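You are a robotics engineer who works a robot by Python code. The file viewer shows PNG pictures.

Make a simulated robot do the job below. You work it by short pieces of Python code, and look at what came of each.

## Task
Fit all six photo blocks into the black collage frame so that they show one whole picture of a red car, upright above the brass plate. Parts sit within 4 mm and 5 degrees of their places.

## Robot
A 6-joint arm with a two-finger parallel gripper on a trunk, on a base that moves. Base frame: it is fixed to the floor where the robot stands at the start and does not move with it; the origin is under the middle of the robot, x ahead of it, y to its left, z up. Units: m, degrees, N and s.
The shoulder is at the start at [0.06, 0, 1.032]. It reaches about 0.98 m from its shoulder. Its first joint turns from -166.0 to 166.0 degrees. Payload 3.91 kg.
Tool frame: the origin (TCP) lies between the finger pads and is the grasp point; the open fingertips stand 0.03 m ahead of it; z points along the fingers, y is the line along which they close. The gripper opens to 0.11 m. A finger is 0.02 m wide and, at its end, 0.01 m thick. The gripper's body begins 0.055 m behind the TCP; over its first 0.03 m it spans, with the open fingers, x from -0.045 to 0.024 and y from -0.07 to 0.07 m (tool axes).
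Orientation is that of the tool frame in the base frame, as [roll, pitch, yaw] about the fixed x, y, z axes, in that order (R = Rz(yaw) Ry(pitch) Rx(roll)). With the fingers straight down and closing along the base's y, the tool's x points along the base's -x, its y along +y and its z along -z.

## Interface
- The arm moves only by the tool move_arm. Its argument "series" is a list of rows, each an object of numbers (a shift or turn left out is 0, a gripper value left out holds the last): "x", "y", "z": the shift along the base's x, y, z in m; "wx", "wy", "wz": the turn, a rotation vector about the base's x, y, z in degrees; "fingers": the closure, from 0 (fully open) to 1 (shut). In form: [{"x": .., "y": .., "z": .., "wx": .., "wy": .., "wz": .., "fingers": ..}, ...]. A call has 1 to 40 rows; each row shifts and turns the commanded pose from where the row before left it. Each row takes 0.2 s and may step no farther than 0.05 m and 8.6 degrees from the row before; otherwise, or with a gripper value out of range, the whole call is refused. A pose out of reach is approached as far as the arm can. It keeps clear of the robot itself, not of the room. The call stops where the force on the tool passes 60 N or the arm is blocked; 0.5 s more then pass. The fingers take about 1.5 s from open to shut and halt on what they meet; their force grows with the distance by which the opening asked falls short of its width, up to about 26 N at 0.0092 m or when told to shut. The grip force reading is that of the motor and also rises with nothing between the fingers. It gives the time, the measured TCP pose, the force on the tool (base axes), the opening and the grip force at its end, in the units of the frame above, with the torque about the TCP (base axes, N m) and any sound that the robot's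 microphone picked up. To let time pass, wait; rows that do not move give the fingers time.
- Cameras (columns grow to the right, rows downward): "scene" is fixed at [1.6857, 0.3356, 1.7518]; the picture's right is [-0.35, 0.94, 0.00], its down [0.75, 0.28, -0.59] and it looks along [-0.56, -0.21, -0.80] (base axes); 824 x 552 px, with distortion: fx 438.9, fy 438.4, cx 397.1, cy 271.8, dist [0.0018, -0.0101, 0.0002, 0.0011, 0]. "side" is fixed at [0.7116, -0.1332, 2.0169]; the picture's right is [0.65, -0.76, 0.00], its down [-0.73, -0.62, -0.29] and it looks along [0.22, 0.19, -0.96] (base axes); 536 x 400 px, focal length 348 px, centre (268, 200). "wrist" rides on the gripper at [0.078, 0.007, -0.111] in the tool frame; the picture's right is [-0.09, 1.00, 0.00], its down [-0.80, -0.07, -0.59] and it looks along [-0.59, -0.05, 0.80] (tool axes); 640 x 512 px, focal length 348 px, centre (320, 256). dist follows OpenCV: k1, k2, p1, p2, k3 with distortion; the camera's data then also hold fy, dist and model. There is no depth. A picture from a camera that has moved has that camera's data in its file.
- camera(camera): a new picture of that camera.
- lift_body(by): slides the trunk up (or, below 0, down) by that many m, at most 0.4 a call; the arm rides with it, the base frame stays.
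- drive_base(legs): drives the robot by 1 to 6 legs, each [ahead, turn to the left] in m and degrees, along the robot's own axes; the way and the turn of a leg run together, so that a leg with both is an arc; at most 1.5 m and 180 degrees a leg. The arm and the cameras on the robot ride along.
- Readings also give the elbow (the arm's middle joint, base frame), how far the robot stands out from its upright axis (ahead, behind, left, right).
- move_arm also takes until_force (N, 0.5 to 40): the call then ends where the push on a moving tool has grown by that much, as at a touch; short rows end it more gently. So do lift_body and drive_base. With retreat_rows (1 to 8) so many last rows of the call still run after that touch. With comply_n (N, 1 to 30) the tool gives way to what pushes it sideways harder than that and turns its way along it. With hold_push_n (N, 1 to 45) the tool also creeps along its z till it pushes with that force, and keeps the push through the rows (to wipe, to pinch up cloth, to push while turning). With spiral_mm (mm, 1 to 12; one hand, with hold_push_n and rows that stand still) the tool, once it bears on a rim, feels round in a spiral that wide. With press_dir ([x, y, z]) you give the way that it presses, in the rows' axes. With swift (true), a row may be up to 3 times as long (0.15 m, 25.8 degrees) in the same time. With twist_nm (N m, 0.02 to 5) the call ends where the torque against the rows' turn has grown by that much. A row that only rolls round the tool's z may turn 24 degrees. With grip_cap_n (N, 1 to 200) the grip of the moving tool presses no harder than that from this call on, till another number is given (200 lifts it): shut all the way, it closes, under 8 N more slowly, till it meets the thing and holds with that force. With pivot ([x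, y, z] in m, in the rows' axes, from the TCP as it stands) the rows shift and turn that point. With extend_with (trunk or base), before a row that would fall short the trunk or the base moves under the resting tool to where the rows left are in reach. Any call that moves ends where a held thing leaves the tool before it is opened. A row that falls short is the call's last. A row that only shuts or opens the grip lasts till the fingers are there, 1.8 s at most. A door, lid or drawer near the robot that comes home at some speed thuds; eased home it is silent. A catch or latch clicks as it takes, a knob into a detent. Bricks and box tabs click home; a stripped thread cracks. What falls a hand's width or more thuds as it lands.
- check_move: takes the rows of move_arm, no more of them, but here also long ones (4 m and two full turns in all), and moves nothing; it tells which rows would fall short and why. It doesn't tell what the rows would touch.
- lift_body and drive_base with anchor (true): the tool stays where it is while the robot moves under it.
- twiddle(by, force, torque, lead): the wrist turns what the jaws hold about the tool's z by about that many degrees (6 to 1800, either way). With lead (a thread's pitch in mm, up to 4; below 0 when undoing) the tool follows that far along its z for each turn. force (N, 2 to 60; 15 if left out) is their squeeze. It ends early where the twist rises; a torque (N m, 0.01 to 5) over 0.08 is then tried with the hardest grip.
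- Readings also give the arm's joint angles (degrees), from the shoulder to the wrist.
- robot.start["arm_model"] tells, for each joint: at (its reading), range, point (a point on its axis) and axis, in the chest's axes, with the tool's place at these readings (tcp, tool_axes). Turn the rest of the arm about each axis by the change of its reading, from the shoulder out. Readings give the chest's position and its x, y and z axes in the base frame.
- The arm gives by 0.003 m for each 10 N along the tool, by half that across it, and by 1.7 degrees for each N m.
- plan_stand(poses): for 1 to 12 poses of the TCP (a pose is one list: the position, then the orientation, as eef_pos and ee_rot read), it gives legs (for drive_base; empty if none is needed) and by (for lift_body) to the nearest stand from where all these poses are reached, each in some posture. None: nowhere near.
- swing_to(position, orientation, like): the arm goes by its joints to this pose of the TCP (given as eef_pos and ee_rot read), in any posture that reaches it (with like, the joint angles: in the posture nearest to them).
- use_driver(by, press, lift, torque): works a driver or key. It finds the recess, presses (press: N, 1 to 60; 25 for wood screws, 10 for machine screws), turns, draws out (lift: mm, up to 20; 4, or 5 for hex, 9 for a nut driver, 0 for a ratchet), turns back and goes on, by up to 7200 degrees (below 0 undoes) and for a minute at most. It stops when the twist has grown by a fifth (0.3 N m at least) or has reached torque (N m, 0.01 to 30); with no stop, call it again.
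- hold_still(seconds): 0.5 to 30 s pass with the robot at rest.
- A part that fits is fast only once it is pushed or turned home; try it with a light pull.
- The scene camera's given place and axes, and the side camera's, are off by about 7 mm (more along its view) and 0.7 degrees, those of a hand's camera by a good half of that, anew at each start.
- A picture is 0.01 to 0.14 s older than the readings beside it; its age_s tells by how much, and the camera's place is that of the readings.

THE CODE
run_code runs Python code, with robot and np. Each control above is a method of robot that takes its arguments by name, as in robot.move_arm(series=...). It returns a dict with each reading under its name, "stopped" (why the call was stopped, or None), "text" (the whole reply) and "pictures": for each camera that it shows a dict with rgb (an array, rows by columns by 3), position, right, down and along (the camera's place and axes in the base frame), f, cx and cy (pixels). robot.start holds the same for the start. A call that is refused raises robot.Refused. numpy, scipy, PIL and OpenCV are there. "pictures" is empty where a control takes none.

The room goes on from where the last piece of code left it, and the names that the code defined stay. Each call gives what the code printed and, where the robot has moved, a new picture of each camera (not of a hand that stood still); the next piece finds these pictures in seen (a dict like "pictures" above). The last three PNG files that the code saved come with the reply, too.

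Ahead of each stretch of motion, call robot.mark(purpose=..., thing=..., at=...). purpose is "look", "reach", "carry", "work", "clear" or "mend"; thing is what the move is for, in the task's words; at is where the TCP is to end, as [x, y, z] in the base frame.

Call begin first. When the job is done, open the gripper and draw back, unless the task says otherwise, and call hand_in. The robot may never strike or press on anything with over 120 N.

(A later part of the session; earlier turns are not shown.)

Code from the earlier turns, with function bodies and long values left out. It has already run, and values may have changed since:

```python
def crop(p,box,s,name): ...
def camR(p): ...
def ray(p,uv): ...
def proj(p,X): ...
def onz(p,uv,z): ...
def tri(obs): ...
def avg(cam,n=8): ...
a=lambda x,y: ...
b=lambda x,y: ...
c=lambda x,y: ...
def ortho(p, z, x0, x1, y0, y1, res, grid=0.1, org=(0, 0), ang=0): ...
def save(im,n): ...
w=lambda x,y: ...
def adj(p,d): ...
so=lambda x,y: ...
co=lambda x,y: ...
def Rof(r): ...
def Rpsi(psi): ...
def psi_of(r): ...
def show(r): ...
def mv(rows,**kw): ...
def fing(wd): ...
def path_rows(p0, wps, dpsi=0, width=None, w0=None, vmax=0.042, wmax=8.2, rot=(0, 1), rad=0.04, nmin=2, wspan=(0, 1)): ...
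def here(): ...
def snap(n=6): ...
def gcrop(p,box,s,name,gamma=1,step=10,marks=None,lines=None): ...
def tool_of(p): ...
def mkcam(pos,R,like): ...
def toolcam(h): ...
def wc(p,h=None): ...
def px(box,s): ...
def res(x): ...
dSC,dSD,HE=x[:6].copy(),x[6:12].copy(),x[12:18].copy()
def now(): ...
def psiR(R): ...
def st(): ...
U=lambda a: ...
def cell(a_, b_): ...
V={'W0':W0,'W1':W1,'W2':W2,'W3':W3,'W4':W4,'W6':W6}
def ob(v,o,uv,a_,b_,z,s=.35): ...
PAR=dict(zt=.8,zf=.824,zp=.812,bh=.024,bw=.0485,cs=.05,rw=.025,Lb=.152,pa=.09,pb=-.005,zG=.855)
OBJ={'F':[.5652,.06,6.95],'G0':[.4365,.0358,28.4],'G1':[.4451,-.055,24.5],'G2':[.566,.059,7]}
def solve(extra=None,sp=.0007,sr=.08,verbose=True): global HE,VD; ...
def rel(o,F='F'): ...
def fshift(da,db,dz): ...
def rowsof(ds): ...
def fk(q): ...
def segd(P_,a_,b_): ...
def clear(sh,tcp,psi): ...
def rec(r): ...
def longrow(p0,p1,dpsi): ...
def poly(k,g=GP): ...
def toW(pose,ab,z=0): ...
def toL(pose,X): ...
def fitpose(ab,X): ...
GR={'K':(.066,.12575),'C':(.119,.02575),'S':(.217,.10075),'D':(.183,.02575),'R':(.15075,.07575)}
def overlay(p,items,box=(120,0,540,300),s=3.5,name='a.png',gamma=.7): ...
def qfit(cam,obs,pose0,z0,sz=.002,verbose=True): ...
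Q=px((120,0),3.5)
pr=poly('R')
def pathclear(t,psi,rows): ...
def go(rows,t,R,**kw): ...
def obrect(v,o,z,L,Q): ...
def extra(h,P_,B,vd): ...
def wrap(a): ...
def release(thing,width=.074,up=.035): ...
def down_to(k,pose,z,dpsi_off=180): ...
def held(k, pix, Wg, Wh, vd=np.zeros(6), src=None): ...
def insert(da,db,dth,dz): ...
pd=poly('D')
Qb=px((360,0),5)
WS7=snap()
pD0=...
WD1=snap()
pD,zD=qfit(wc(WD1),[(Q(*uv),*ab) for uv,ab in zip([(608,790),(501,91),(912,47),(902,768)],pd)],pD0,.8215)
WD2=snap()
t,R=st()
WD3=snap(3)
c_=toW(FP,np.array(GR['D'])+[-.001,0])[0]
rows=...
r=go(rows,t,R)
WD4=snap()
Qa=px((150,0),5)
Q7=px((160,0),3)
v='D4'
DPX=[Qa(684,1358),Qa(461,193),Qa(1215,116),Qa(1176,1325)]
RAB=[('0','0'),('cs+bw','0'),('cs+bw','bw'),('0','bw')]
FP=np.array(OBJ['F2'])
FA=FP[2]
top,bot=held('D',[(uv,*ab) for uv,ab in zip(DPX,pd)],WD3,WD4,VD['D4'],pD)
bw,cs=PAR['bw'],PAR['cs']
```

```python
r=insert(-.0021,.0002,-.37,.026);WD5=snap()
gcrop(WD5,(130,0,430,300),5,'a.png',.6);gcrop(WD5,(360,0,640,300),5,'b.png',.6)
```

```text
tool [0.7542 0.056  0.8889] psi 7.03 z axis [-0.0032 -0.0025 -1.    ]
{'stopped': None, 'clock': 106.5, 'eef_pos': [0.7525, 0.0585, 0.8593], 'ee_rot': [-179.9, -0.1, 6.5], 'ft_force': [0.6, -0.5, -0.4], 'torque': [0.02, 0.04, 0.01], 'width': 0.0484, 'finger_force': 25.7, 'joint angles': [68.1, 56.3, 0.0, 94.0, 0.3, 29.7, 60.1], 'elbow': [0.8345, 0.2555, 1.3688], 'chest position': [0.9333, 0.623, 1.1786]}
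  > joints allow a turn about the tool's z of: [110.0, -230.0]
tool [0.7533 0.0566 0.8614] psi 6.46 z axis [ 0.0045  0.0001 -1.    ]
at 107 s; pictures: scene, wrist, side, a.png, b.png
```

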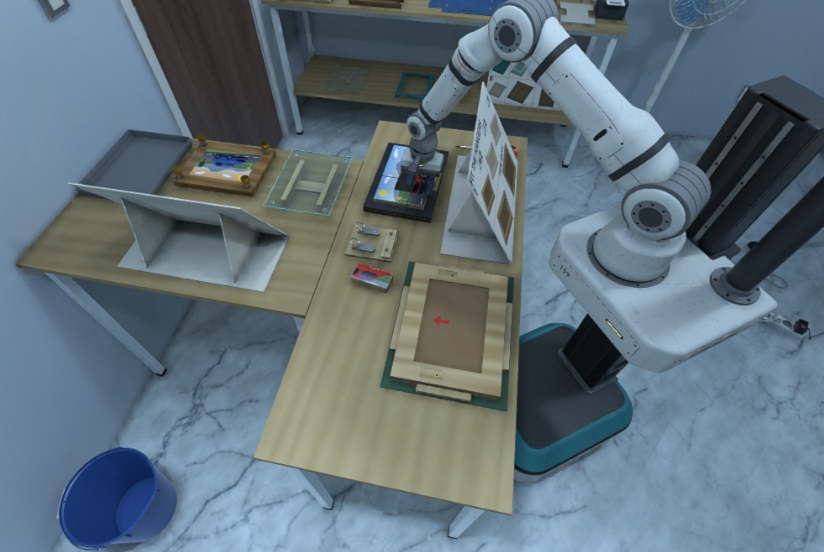

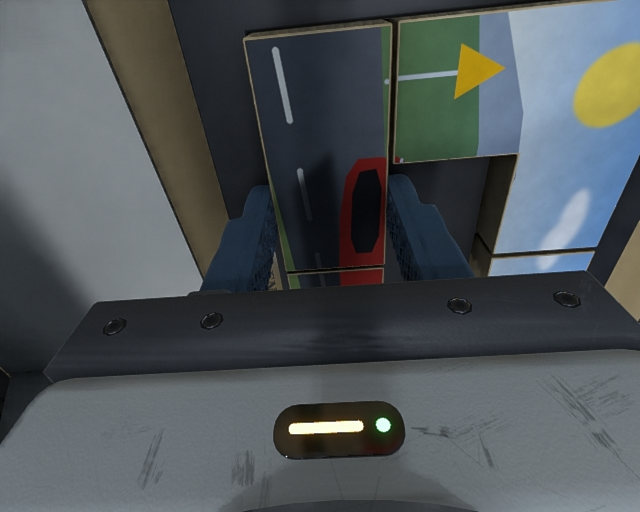

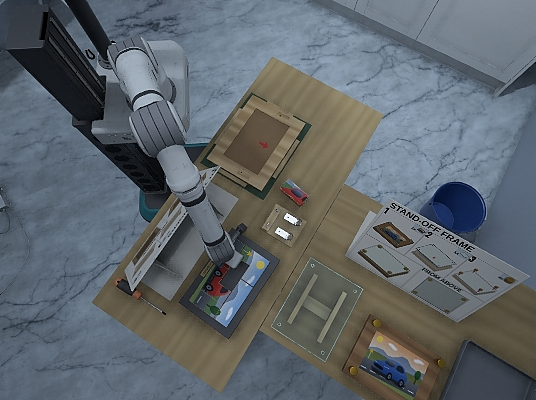

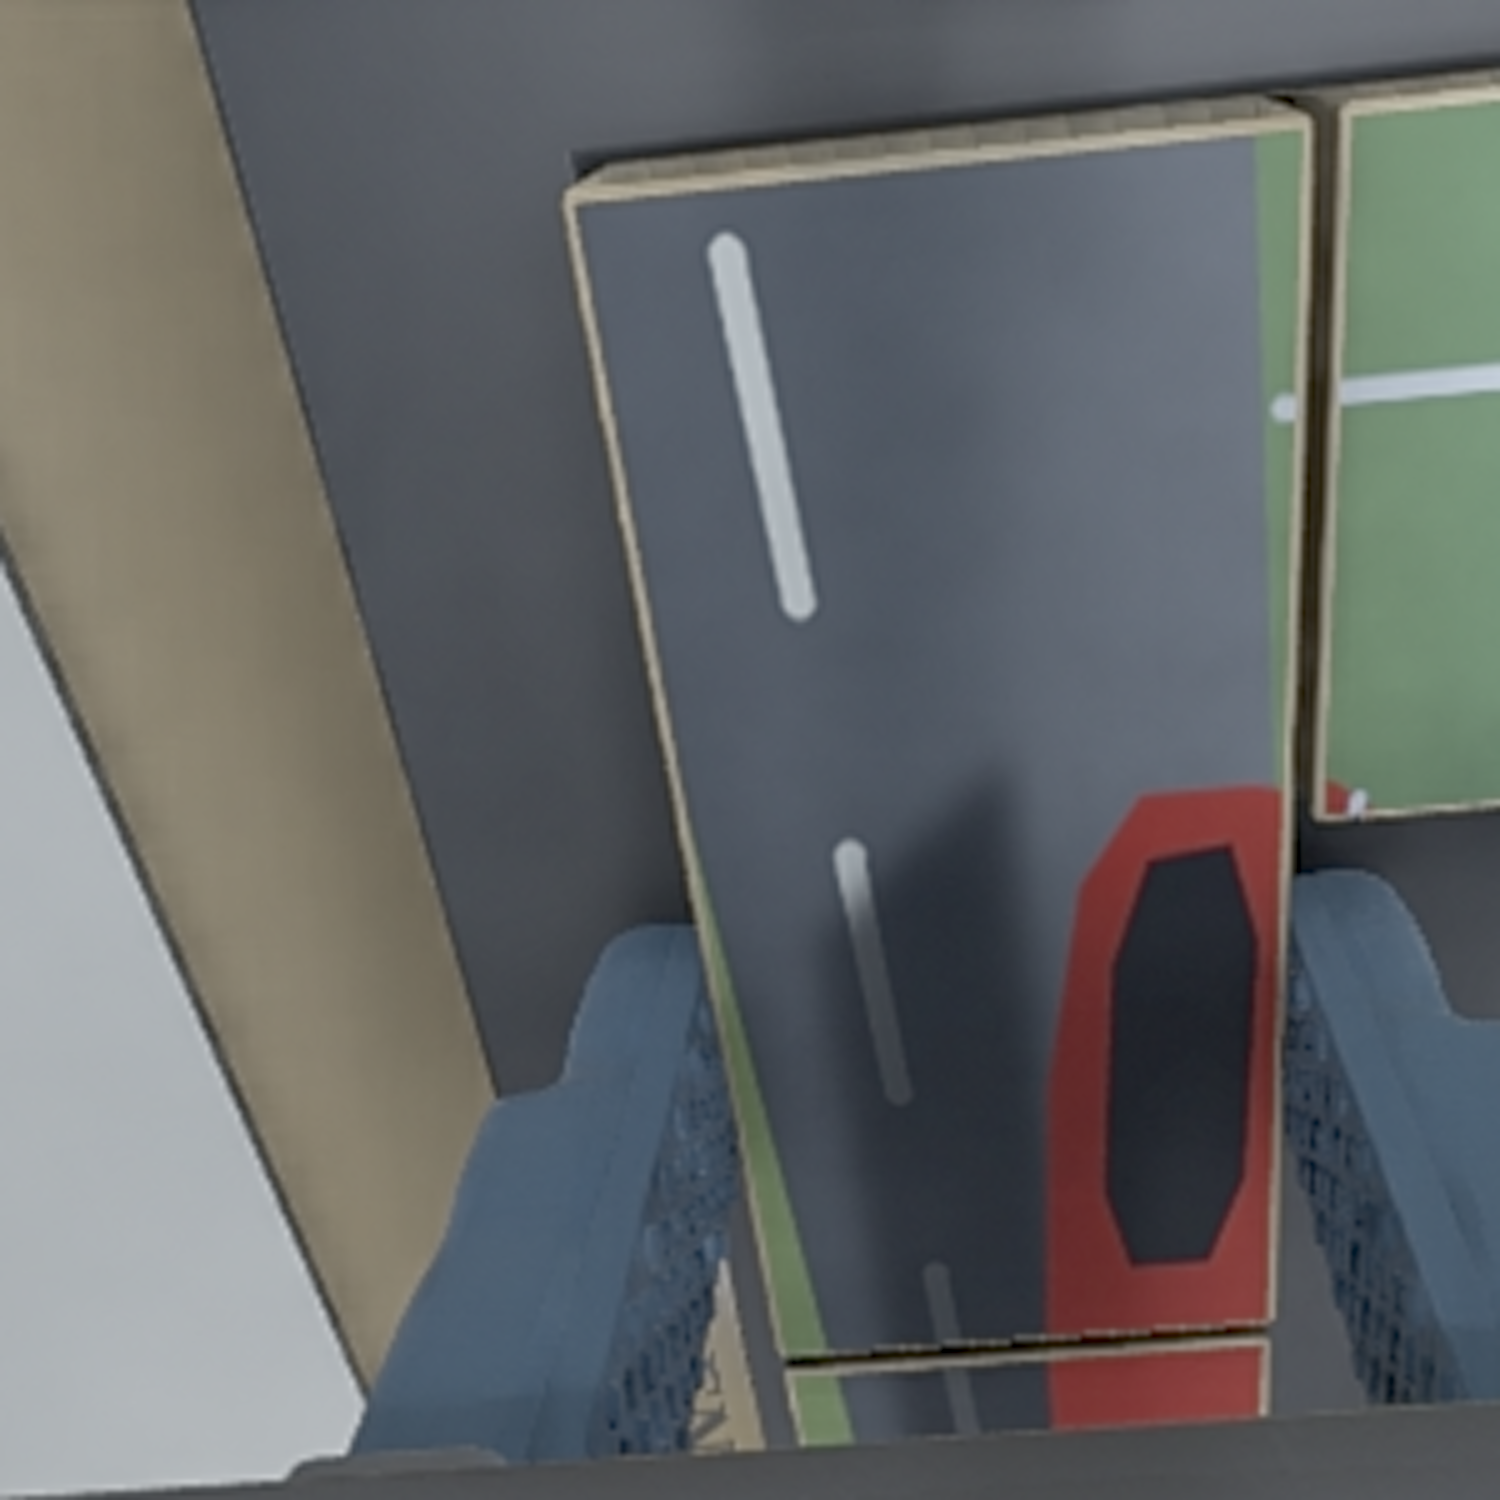

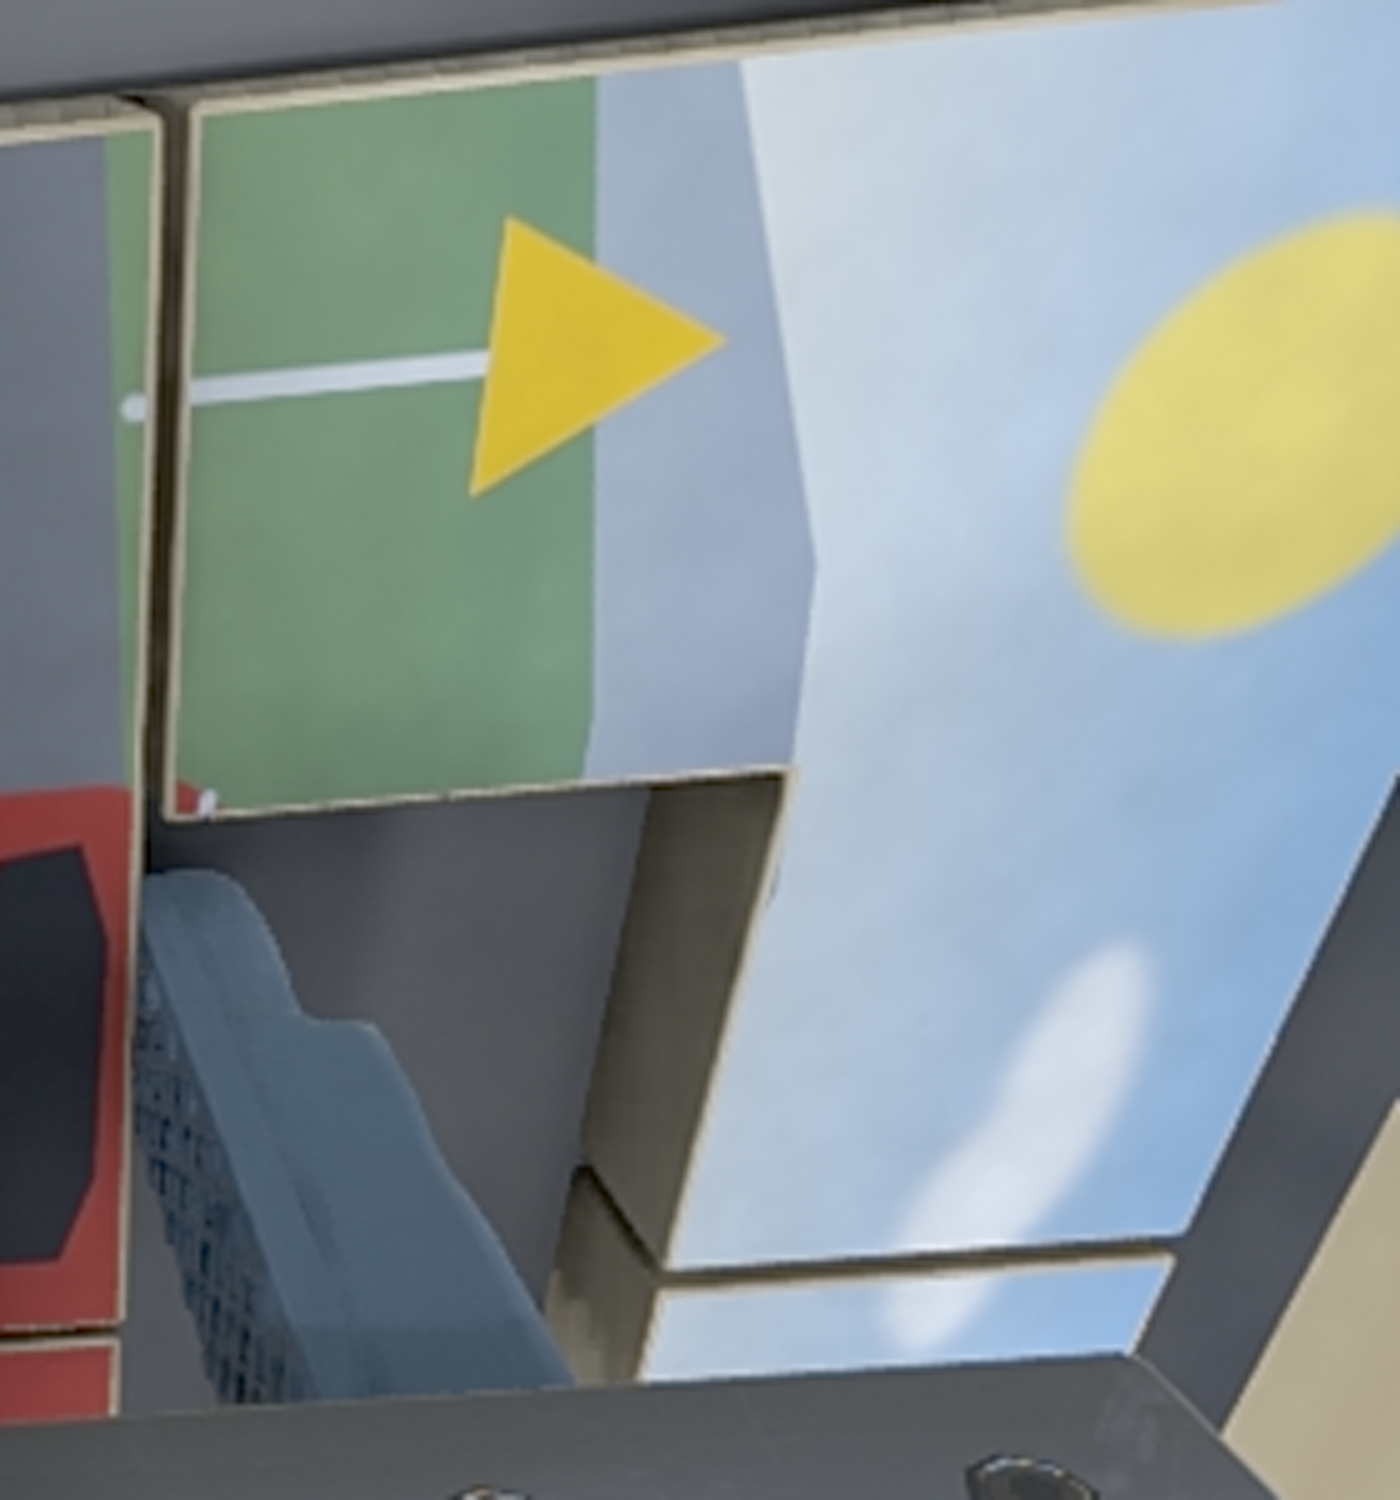

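```python
r=mv(rowsof([fshift(0,-.0002,-.001)]+[[0,0,-.001]]*6),until_force=3.5);st();WD6=snap()
gcrop(WD6,(160,0,640,300),3,'a.png',.6)
```

```text
{'stopped': "stopped in row 6: the force on the tool changed by as much as was asked; the commanded pose now lies on the row's line, as far along as the tool got", 'clock': 108.2, 'eef_pos': [0.7525, 0.0564, 0.8571], 'ee_rot': [180.0, 0.0, 6.5], 'ft_force': [0.8, 0.4, 0.2], 'torque': [-0.05, 0.04, 0.02], 'width': 0.0484, 'finger_force': 26.0, 'joint angles': [68.1, 56.6, 0.0, 94.0, 0.2, 29.4, 60.1], 'elbow': [0.8354, 0.2552, 1.365], 'chest position': [0.9334, 0.6232, 1.1786]}
  > joints allow a turn about the tool's z of: [110.0, -230.0]
  > stopped in row 6: the force on the tool changed by as much as was asked; the commanded pose now lies on the row's line, as far along as the tool got
tool [0.7542 0.0566 0.8594] psi 6.52 z axis [ 0.0022 -0.0005 -1.    ]
at 108 s; pictures: scene, wrist, side, a.png
```

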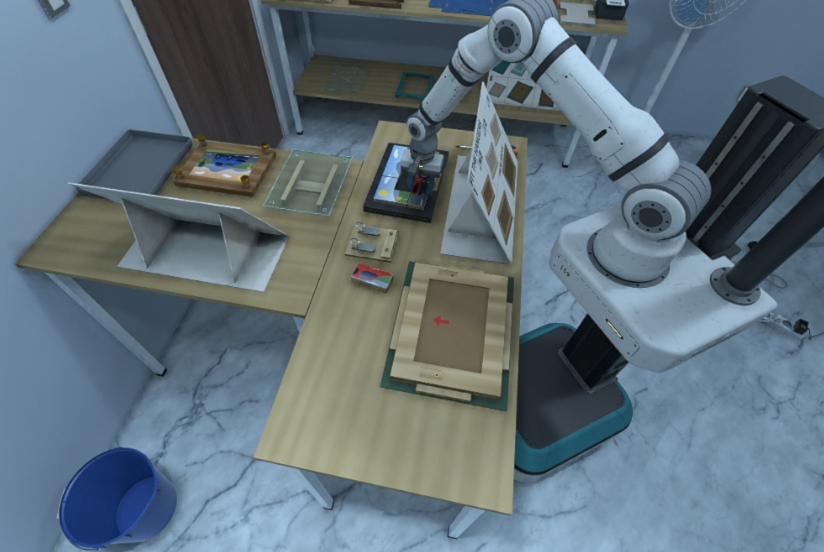

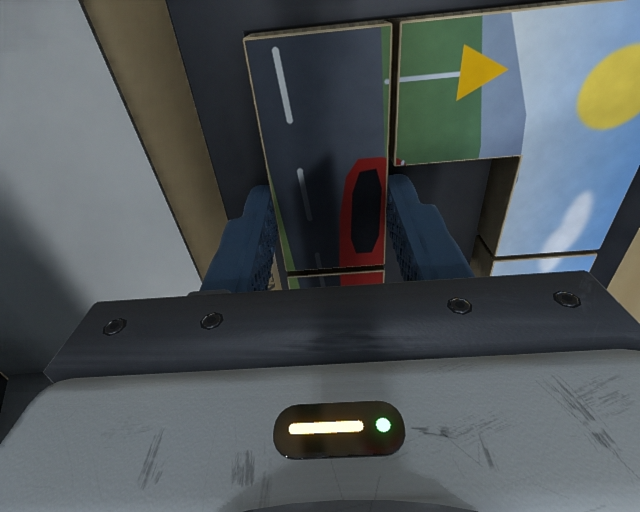

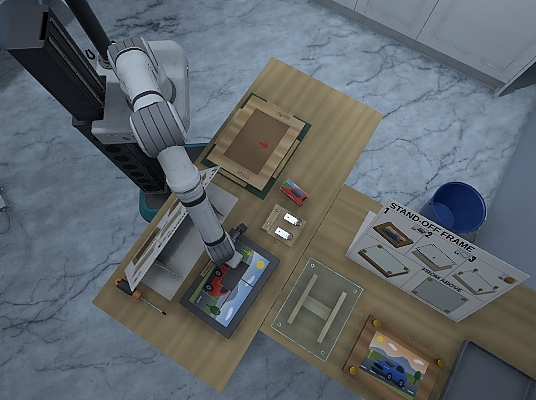

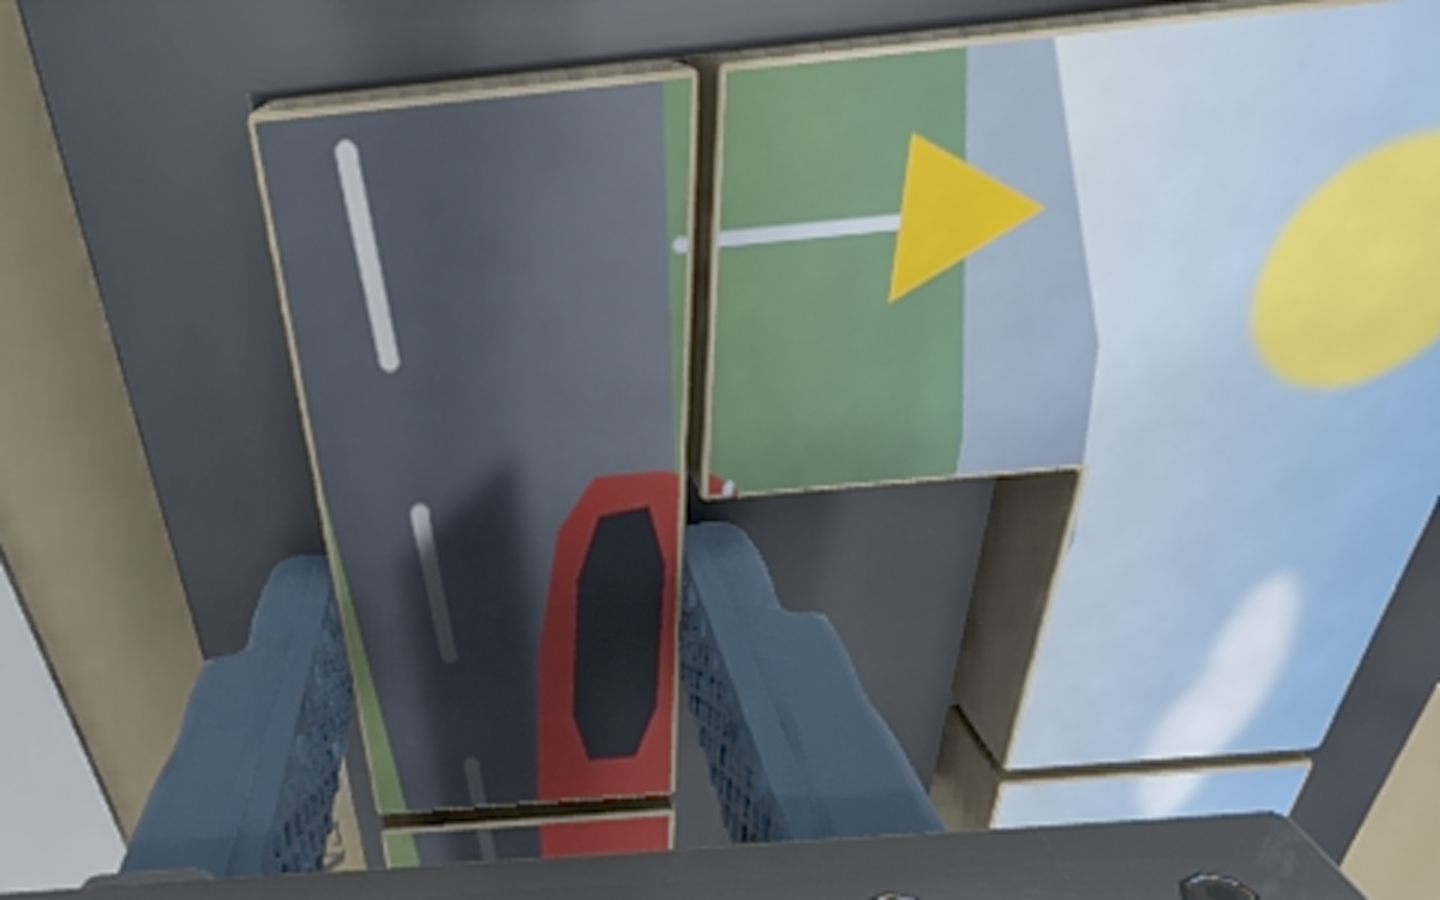

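```python
r=release("photo block with the car's front",width=.07);WD7=snap()
pR0=np.array([1.0035,-.114,88.77])
g_=toW(pR0,GR['R'])[0]
robot.mark(purpose='reach',thing='photo block with the windscreen',at=[float(g_[0]),float(g_[1]),.847])
t,R=st()
rows=path_rows(t,[t+[.06,-.006,.012],g_+[-.03,0,.906],g_+[0,0,.882]],dpsi=wrap(pR0[2]-psiR(R)),vmax=.045,rad=.03)
r=go(rows,t,R);st();WR1=snap()
overlay(WR1,[(pR0,pr,.822)],box=(120,0,540,300))
gcrop(WD7,(160,0,640,300),3,'b.png',.6)
gcrop(WR1,(220,40,440,280),6,'c.png',.7)
```

```text
{'stopped': None, 'clock': 109.8, 'eef_pos': [0.752, 0.0565, 0.8926], 'ee_rot': [180.0, 0.0, 6.5], 'ft_force': [0.4, 0.8, 0.3], 'torque': [0.01, 0.02, -0.01], 'width': 0.0705, 'finger_force': 0.1, 'joint angles': [68.0, 52.6, 0.0, 95.3, 0.2, 32.0, 60.2], 'elbow': [0.8443, 0.2691, 1.3935], 'chest position': [0.9334, 0.6233, 1.1787]}
  > joints allow a turn about the tool's z of: [110.0, -230.0]
tool [0.7531 0.0574 0.8938] psi 6.57 z axis [ 0.0012 -0.0015 -1.    ]
rows 12 max reach 0.574 min clearances [0.0747 0.0716 0.0652 0.0949]
every row is in reach
{'stopped': None, 'clock': 112.7, 'eef_pos': [1.0827, 0.0337, 0.8798], 'ee_rot': [179.8, 0.2, 88.9], 'ft_force': [0.2, -0.4, -0.5], 'torque': [0.0, 0.0, -0.03], 'width': 0.0705, 'finger_force': 0.1, 'joint angles': [33.8, 52.9, 0.0, 97.7, 0.1, 29.2, 12.0], 'elbow': [1.0396, 0.2475, 1.3893], 'chest position': [0.9332, 0.6231, 1.1787]}
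  > joints allow a turn about the tool's z of: [160.0, -180.0]
tool [1.0832 0.0342 0.8807] psi 88.99 z axis [ 0.0027 -0.0024 -1.    ]
at 113 s; pictures: scene, wrist, side, a.png, b.png, c.png
```

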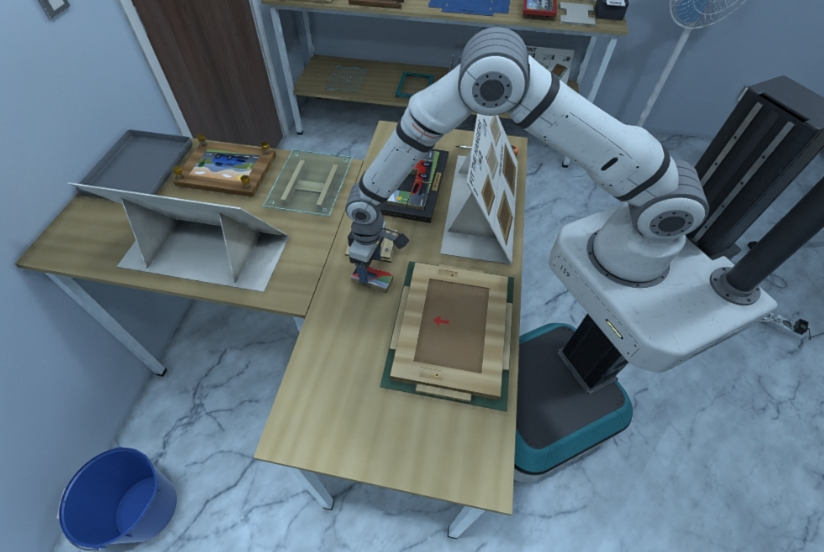

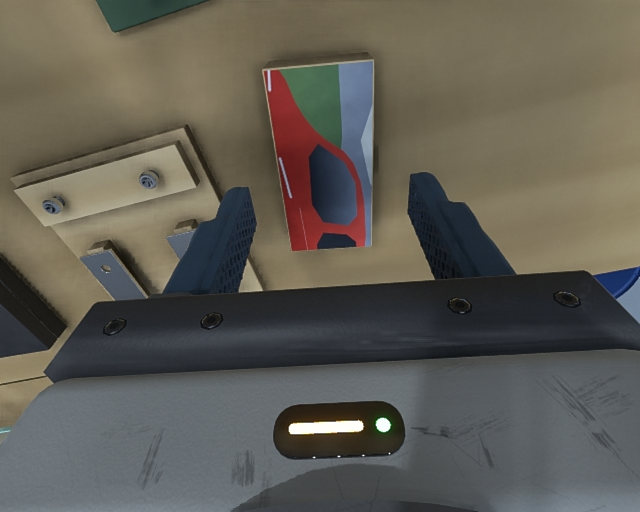

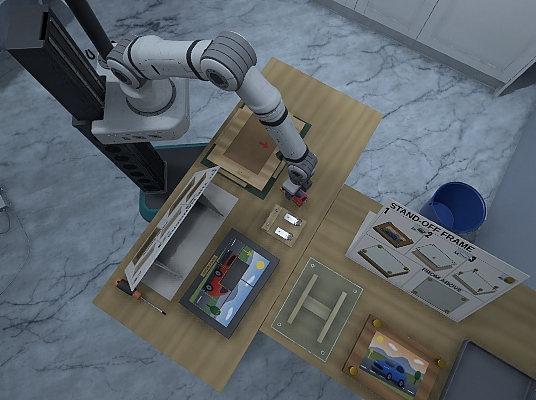

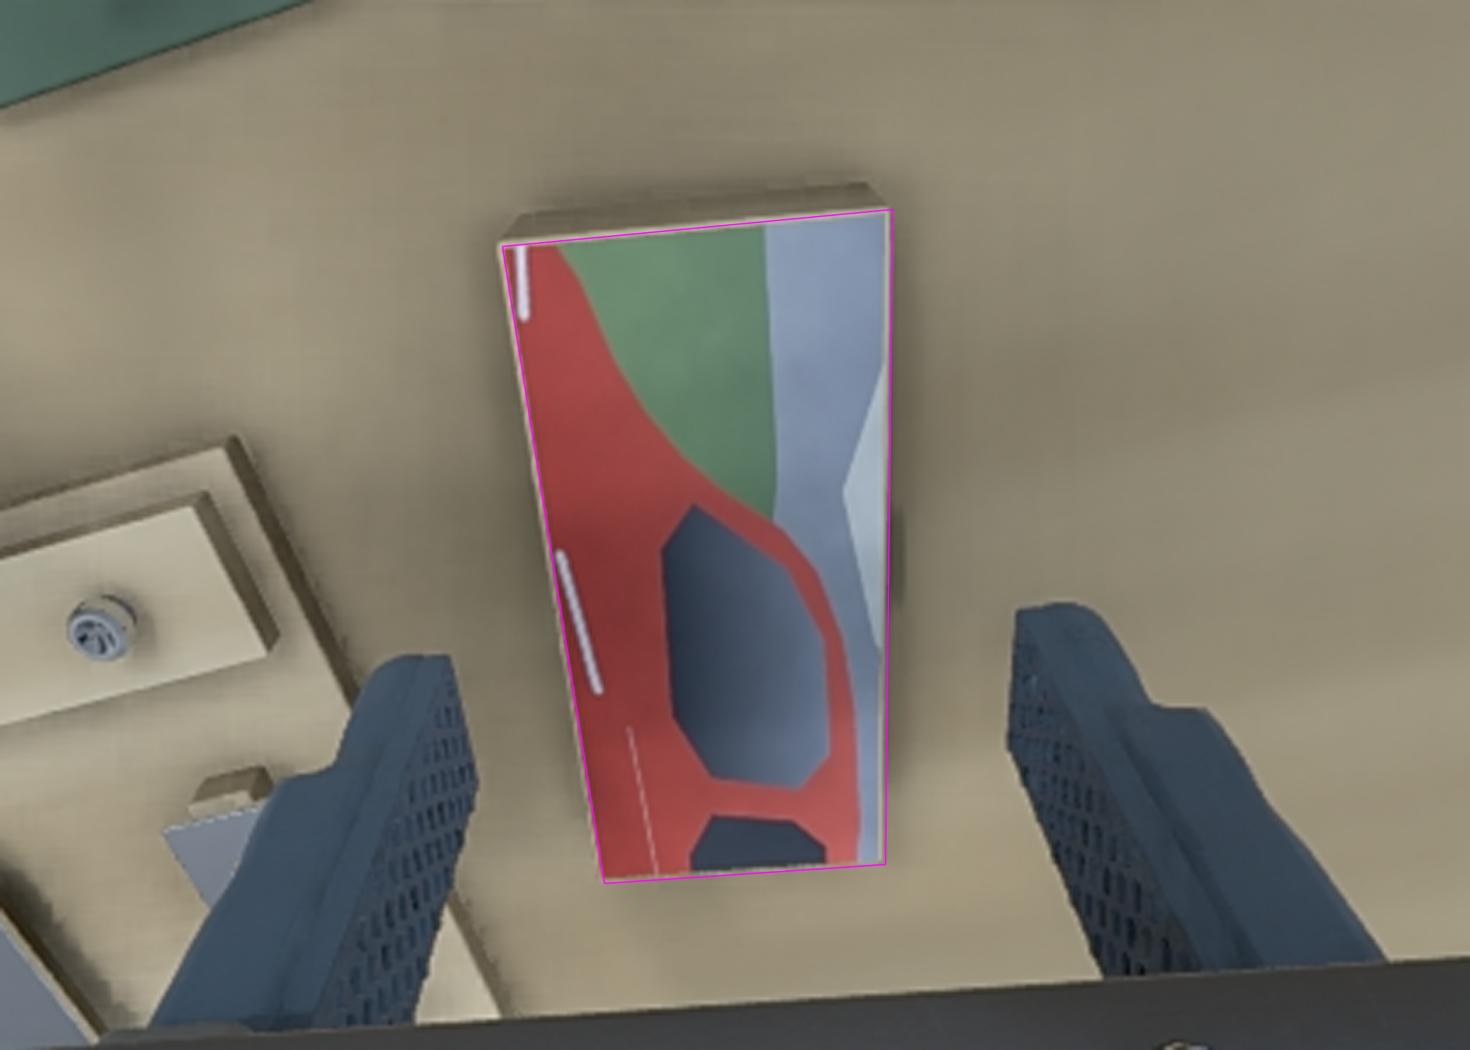

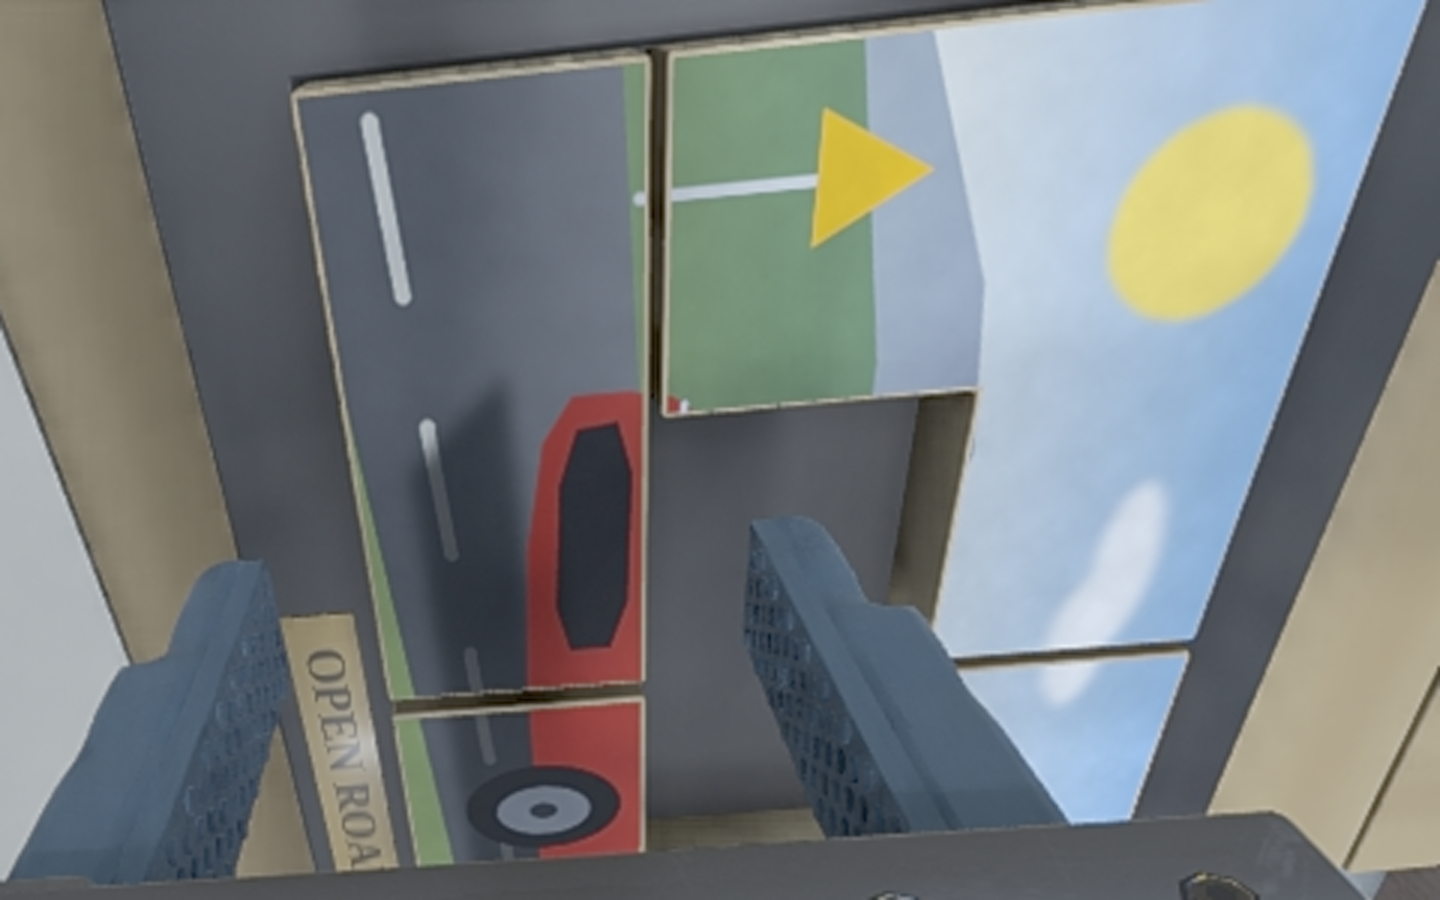

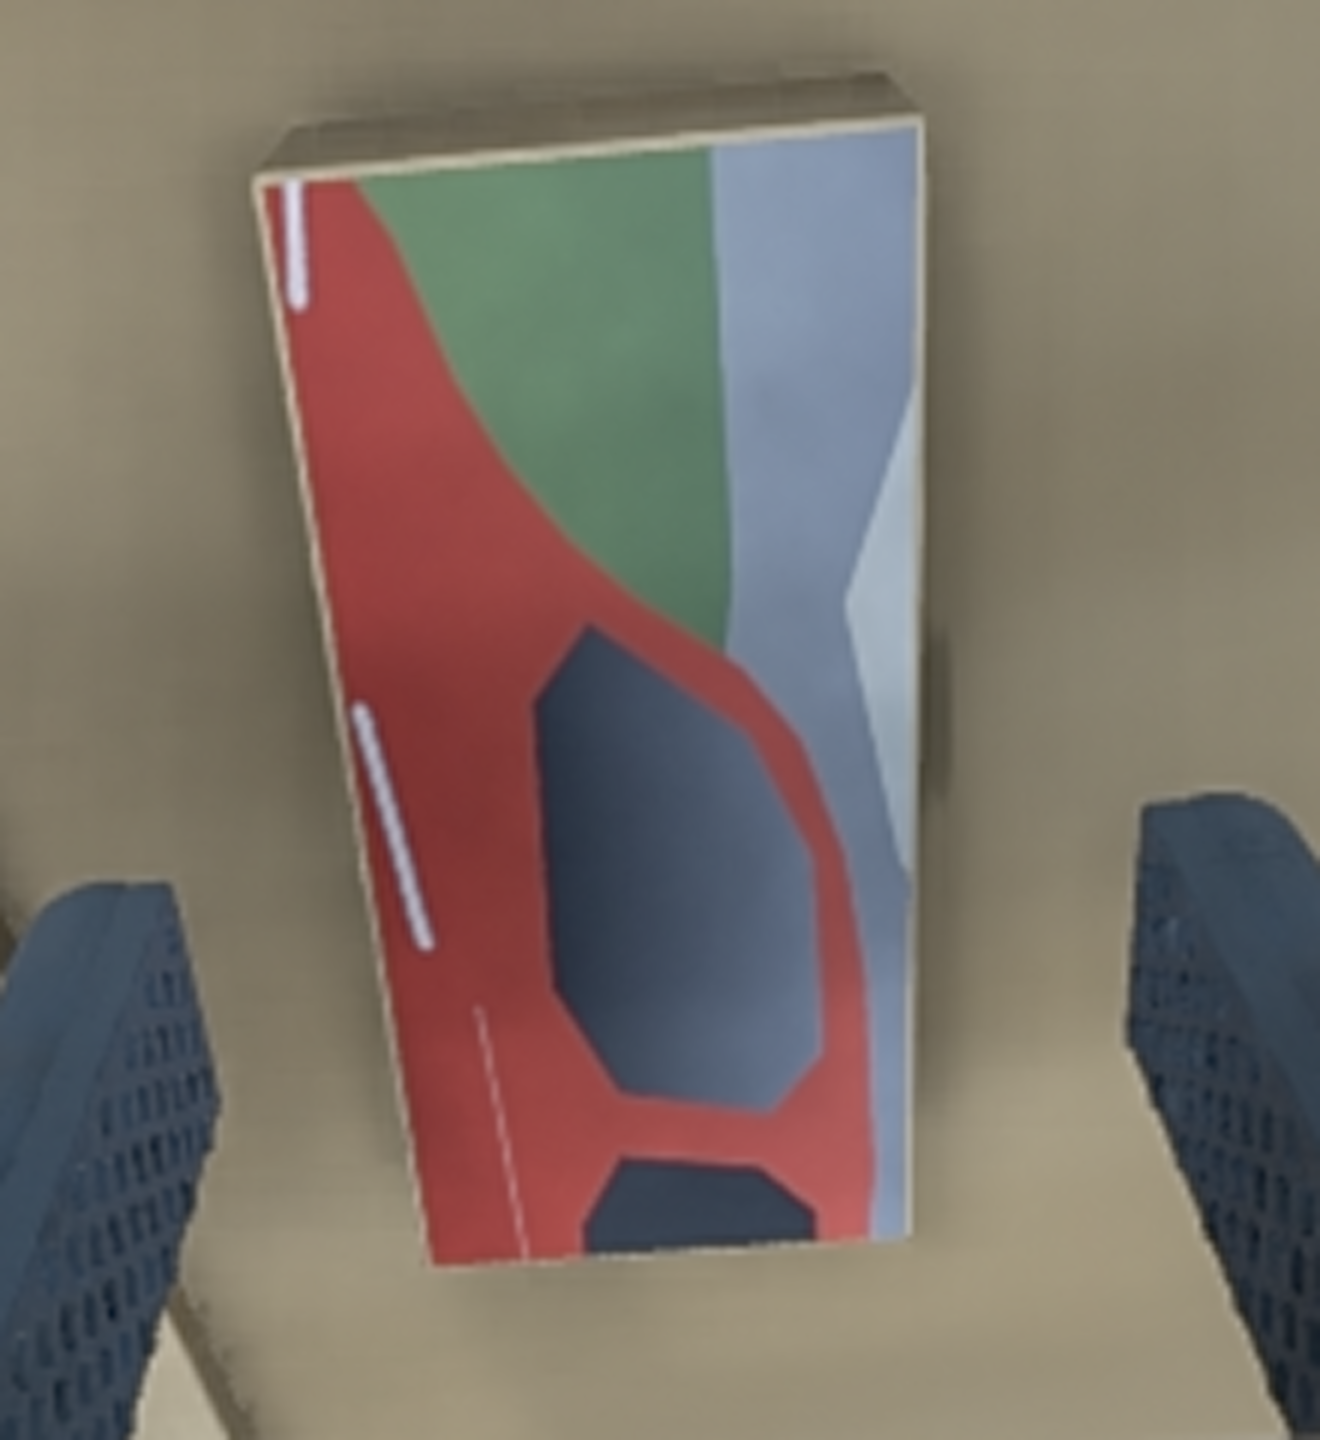

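```python
Qr=px((220,40),6)
pR,zR=qfit(wc(WR1),[(Qr(*uv),*ab) for uv,ab in zip([(425,1271),(252,177),(926,114),(914,1241)],pr)],pR0,.8225)
r=down_to('R',pR,zR+.025,dpsi_off=0);WR2=snap()
gcrop(WR2,(220,50,440,300),6,'a.png',.7)
```

```text
pose [ 1.0025 -0.1132 88.5987] z 0.8224 res mm [ 0.18 -0.22 -0.16 -0.07  0.01  0.06 -0.04  0.23]
tool [1.0832 0.0342 0.8807] psi 88.99 z axis [ 0.0027 -0.0024 -1.    ]
correction [-0.0013  0.0014]
{'stopped': None, 'clock': 114.5, 'eef_pos': [1.0802, 0.0356, 0.8466], 'ee_rot': [179.9, 0.1, 88.3], 'ft_force': [0.5, -0.6, -0.6], 'torque': [-0.01, -0.02, -0.04], 'width': 0.0705, 'finger_force': 0.0, 'joint angles': [34.1, 56.7, 0.0, 96.7, 0.2, 26.4, 12.2], 'elbow': [1.0428, 0.2314, 1.3674], 'chest position': [0.9335, 0.6229, 1.1787]}
  > joints allow a turn about the tool's z of: [160.0, -180.0]
tool [1.0805 0.0358 0.8481] psi 88.43 z axis [ 0.0039 -0.0024 -1.    ]
at 115 s; pictures: scene, wrist, side, a.png
```

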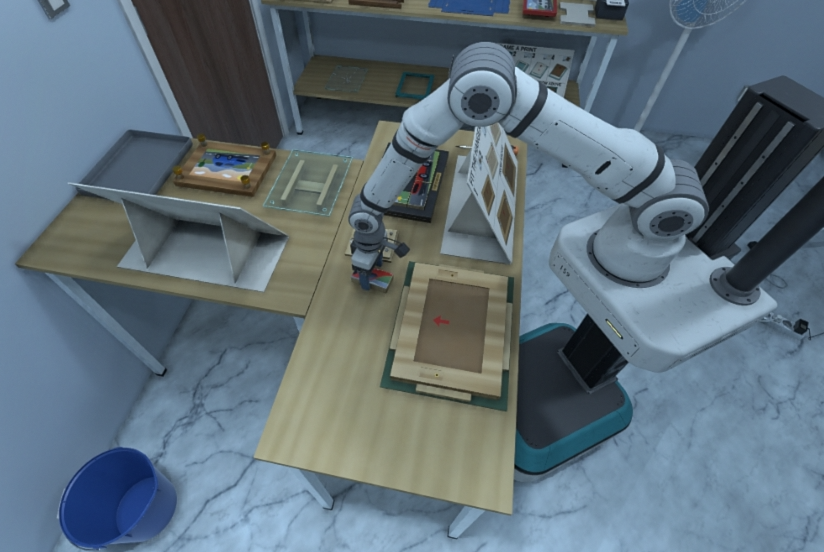

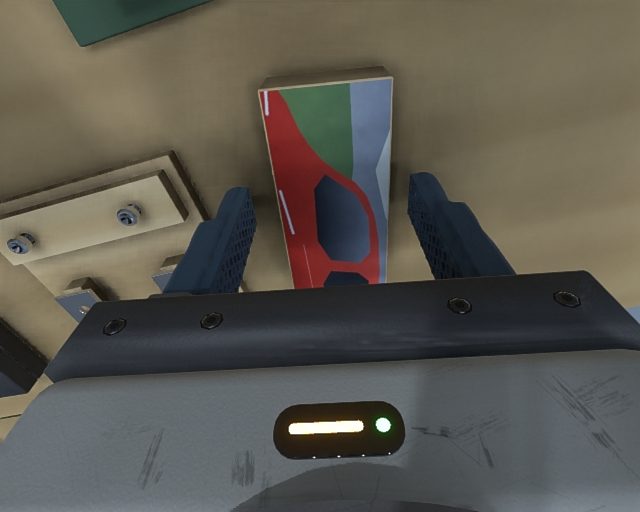

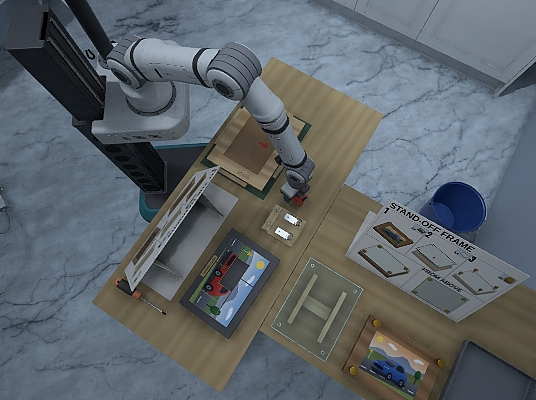

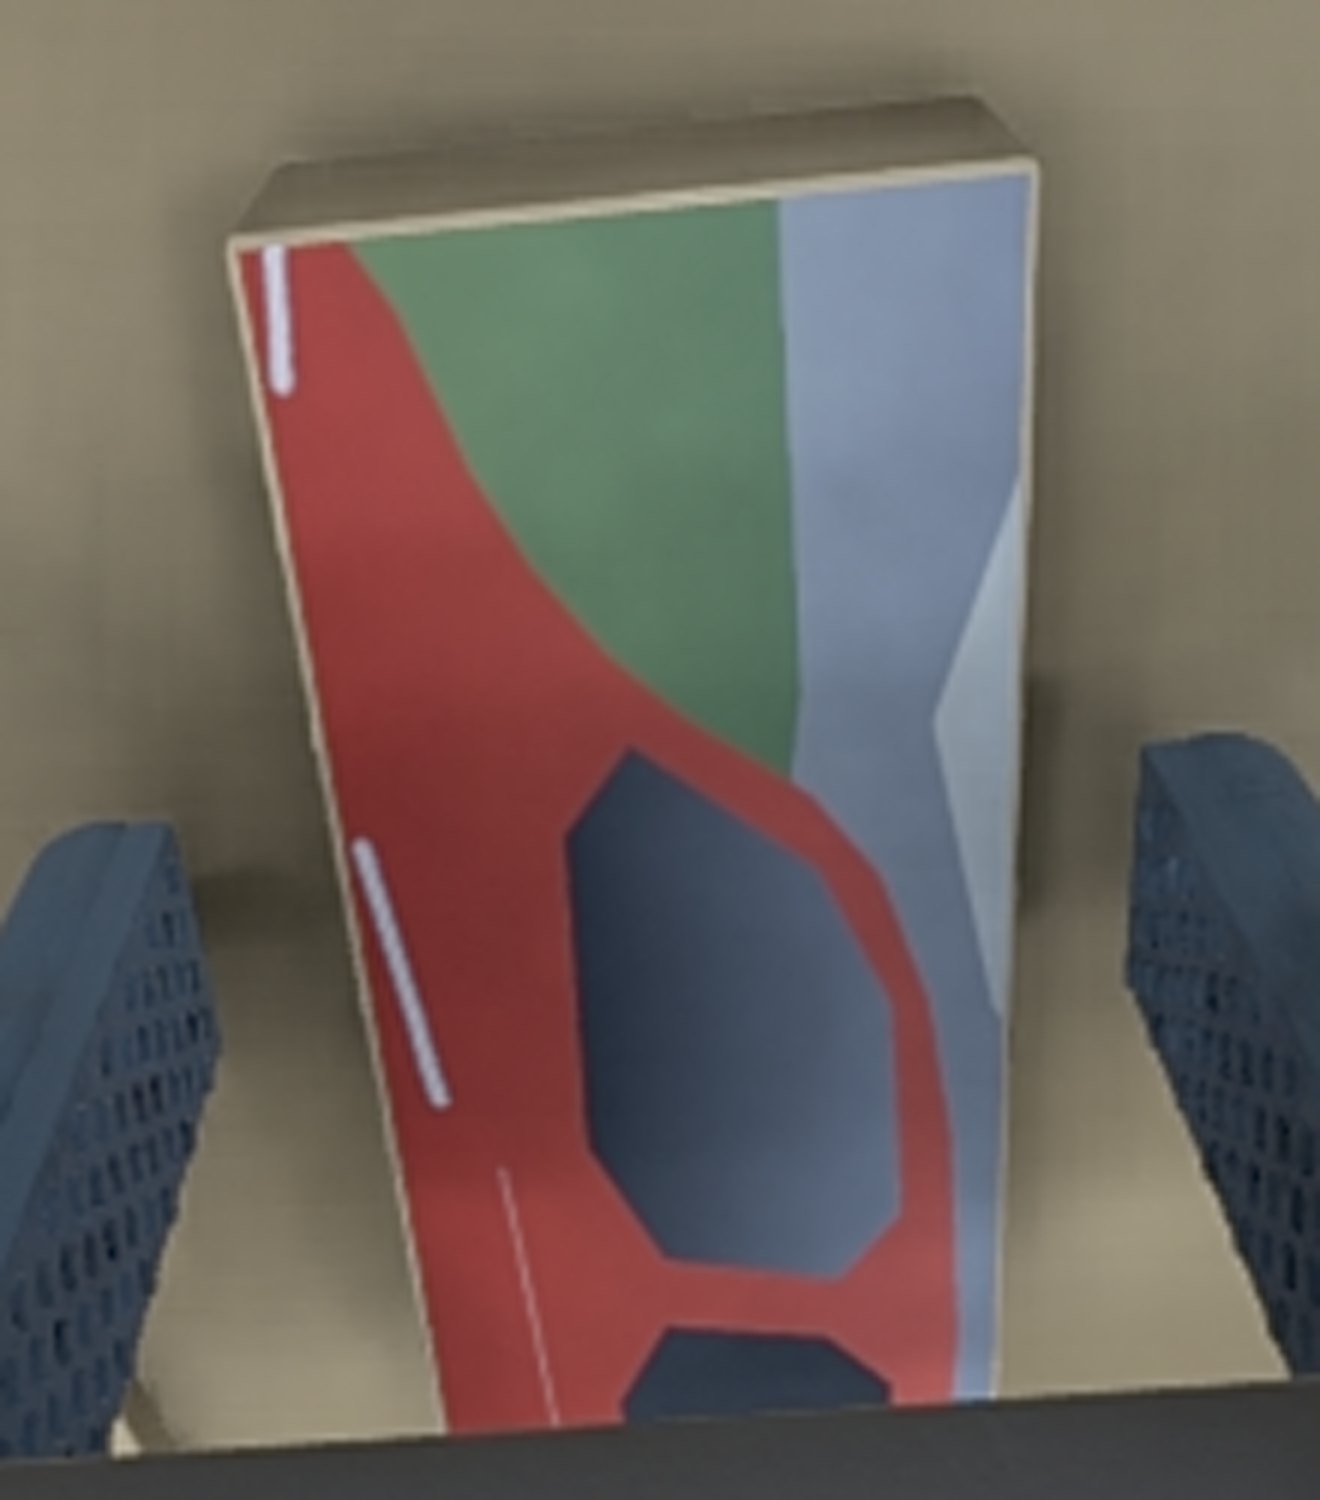

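```python
FT=toL(pR,onz(wc(WR1),[Qr(*u) for u in[(590,624),(842,602),(621,1157),(774,1110),(299,303),(427,942)]],zR))
Q2=px((220,50),6)
obs=[(Q2(*u),*ab) for u,ab in zip([(630,744),(932,722),(667,1326),(841,1279),(283,387),(441,1099)],FT)]+[(Q2(226,240),*pr[1]),(Q2(1041,157),*pr[2])]
pR2,zR2=qfit(wc(WR2),obs,pR,zR,sz=.005);depth=zR2-(tool_of(WR2)[0][2]-.03);print('depth',depth)
assert .0038<depth<.007
r=mv([{'fingers':.68}]);t,R=st();WR3=snap(3)
assert .045<r['width']<.051
FP=np.array(OBJ['F2']);FA=FP[2]
c_=toW(FP,[.1490,.0753])[0]
robot.mark(purpose='carry',thing="photo block with the windscreen",at=[float(c_[0]),float(c_[1]),.867])
rows=path_rows(t,[[t[0],t[1],.912],c_+[0,0,.912],c_+[0,0,.891]],dpsi=FA-psiR(R),vmax=.036,rad=.03,rot=(.15,.85))
r=go(rows,t,R);st();WR4=snap()
gcrop(WR4,(100,0,400,300),5,'a.png',.6);gcrop(WR4,(300,0,600,300),5,'b.png',.6)
save(np.clip(np.abs(WR4['rgbf']-WR3['rgbf'])*3,0,255).astype(np.uint8),'c.png')
```

```text
pose [ 1.0026 -0.1133 88.5631] z 0.8234 res mm [ 0.3  -0.1  -0.12  0.14  0.18  0.13 -0.26 -0.11 -0.04 -0.05  0.05 -0.03 -0.16 -0.01  0.05  0.03]
depth 0.005375126331665481
{'stopped': None, 'clock': 115.3, 'eef_pos': [1.0808, 0.0377, 0.8478], 'ee_rot': [179.9, 0.2, 88.3], 'ft_force': [-1.1, 0.6, 0.9], 'torque': [-0.03, 0.01, 0.01], 'width': 0.0482, 'finger_force': 25.9, 'joint angles': [34.1, 56.6, 0.0, 96.9, 0.2, 26.3, 12.2], 'elbow': [1.0417, 0.236, 1.3675], 'chest position': [0.9334, 0.6231, 1.1787]}
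  > mean force: [-0.12, 0.21, 0.2]
  > joints allow a turn about the tool's z of: [160.0, -180.0]
tool [1.0802 0.0374 0.8484] psi 88.41 z axis [ 0.0024 -0.0022 -1.    ]
rows 17 max reach 0.636 min clearances [0.1022 0.1205 0.1007 0.1154]
every row is in reach
{'stopped': None, 'clock': 119.1, 'eef_pos': [0.7241, 0.0026, 0.8891], 'ee_rot': [179.9, -0.2, 6.6], 'ft_force': [-0.3, -0.6, -0.5], 'torque': [-0.01, -0.02, -0.01], 'width': 0.0481, 'finger_force': 25.8, 'joint angles': [68.5, 58.9, 0.0, 80.6, 0.3, 40.4, 59.6], 'elbow': [0.8285, 0.2502, 1.3528], 'chest position': [0.9332, 0.623, 1.1787]}
  > joints allow a turn about the tool's z of: [110.0, -230.0]
tool [0.7249 0.0022 0.8901] psi 6.54 z axis [ 0.0059 -0.0018 -1.    ]
at 119 s; pictures: scene, wrist, side, a.png, b.png, c.png
```

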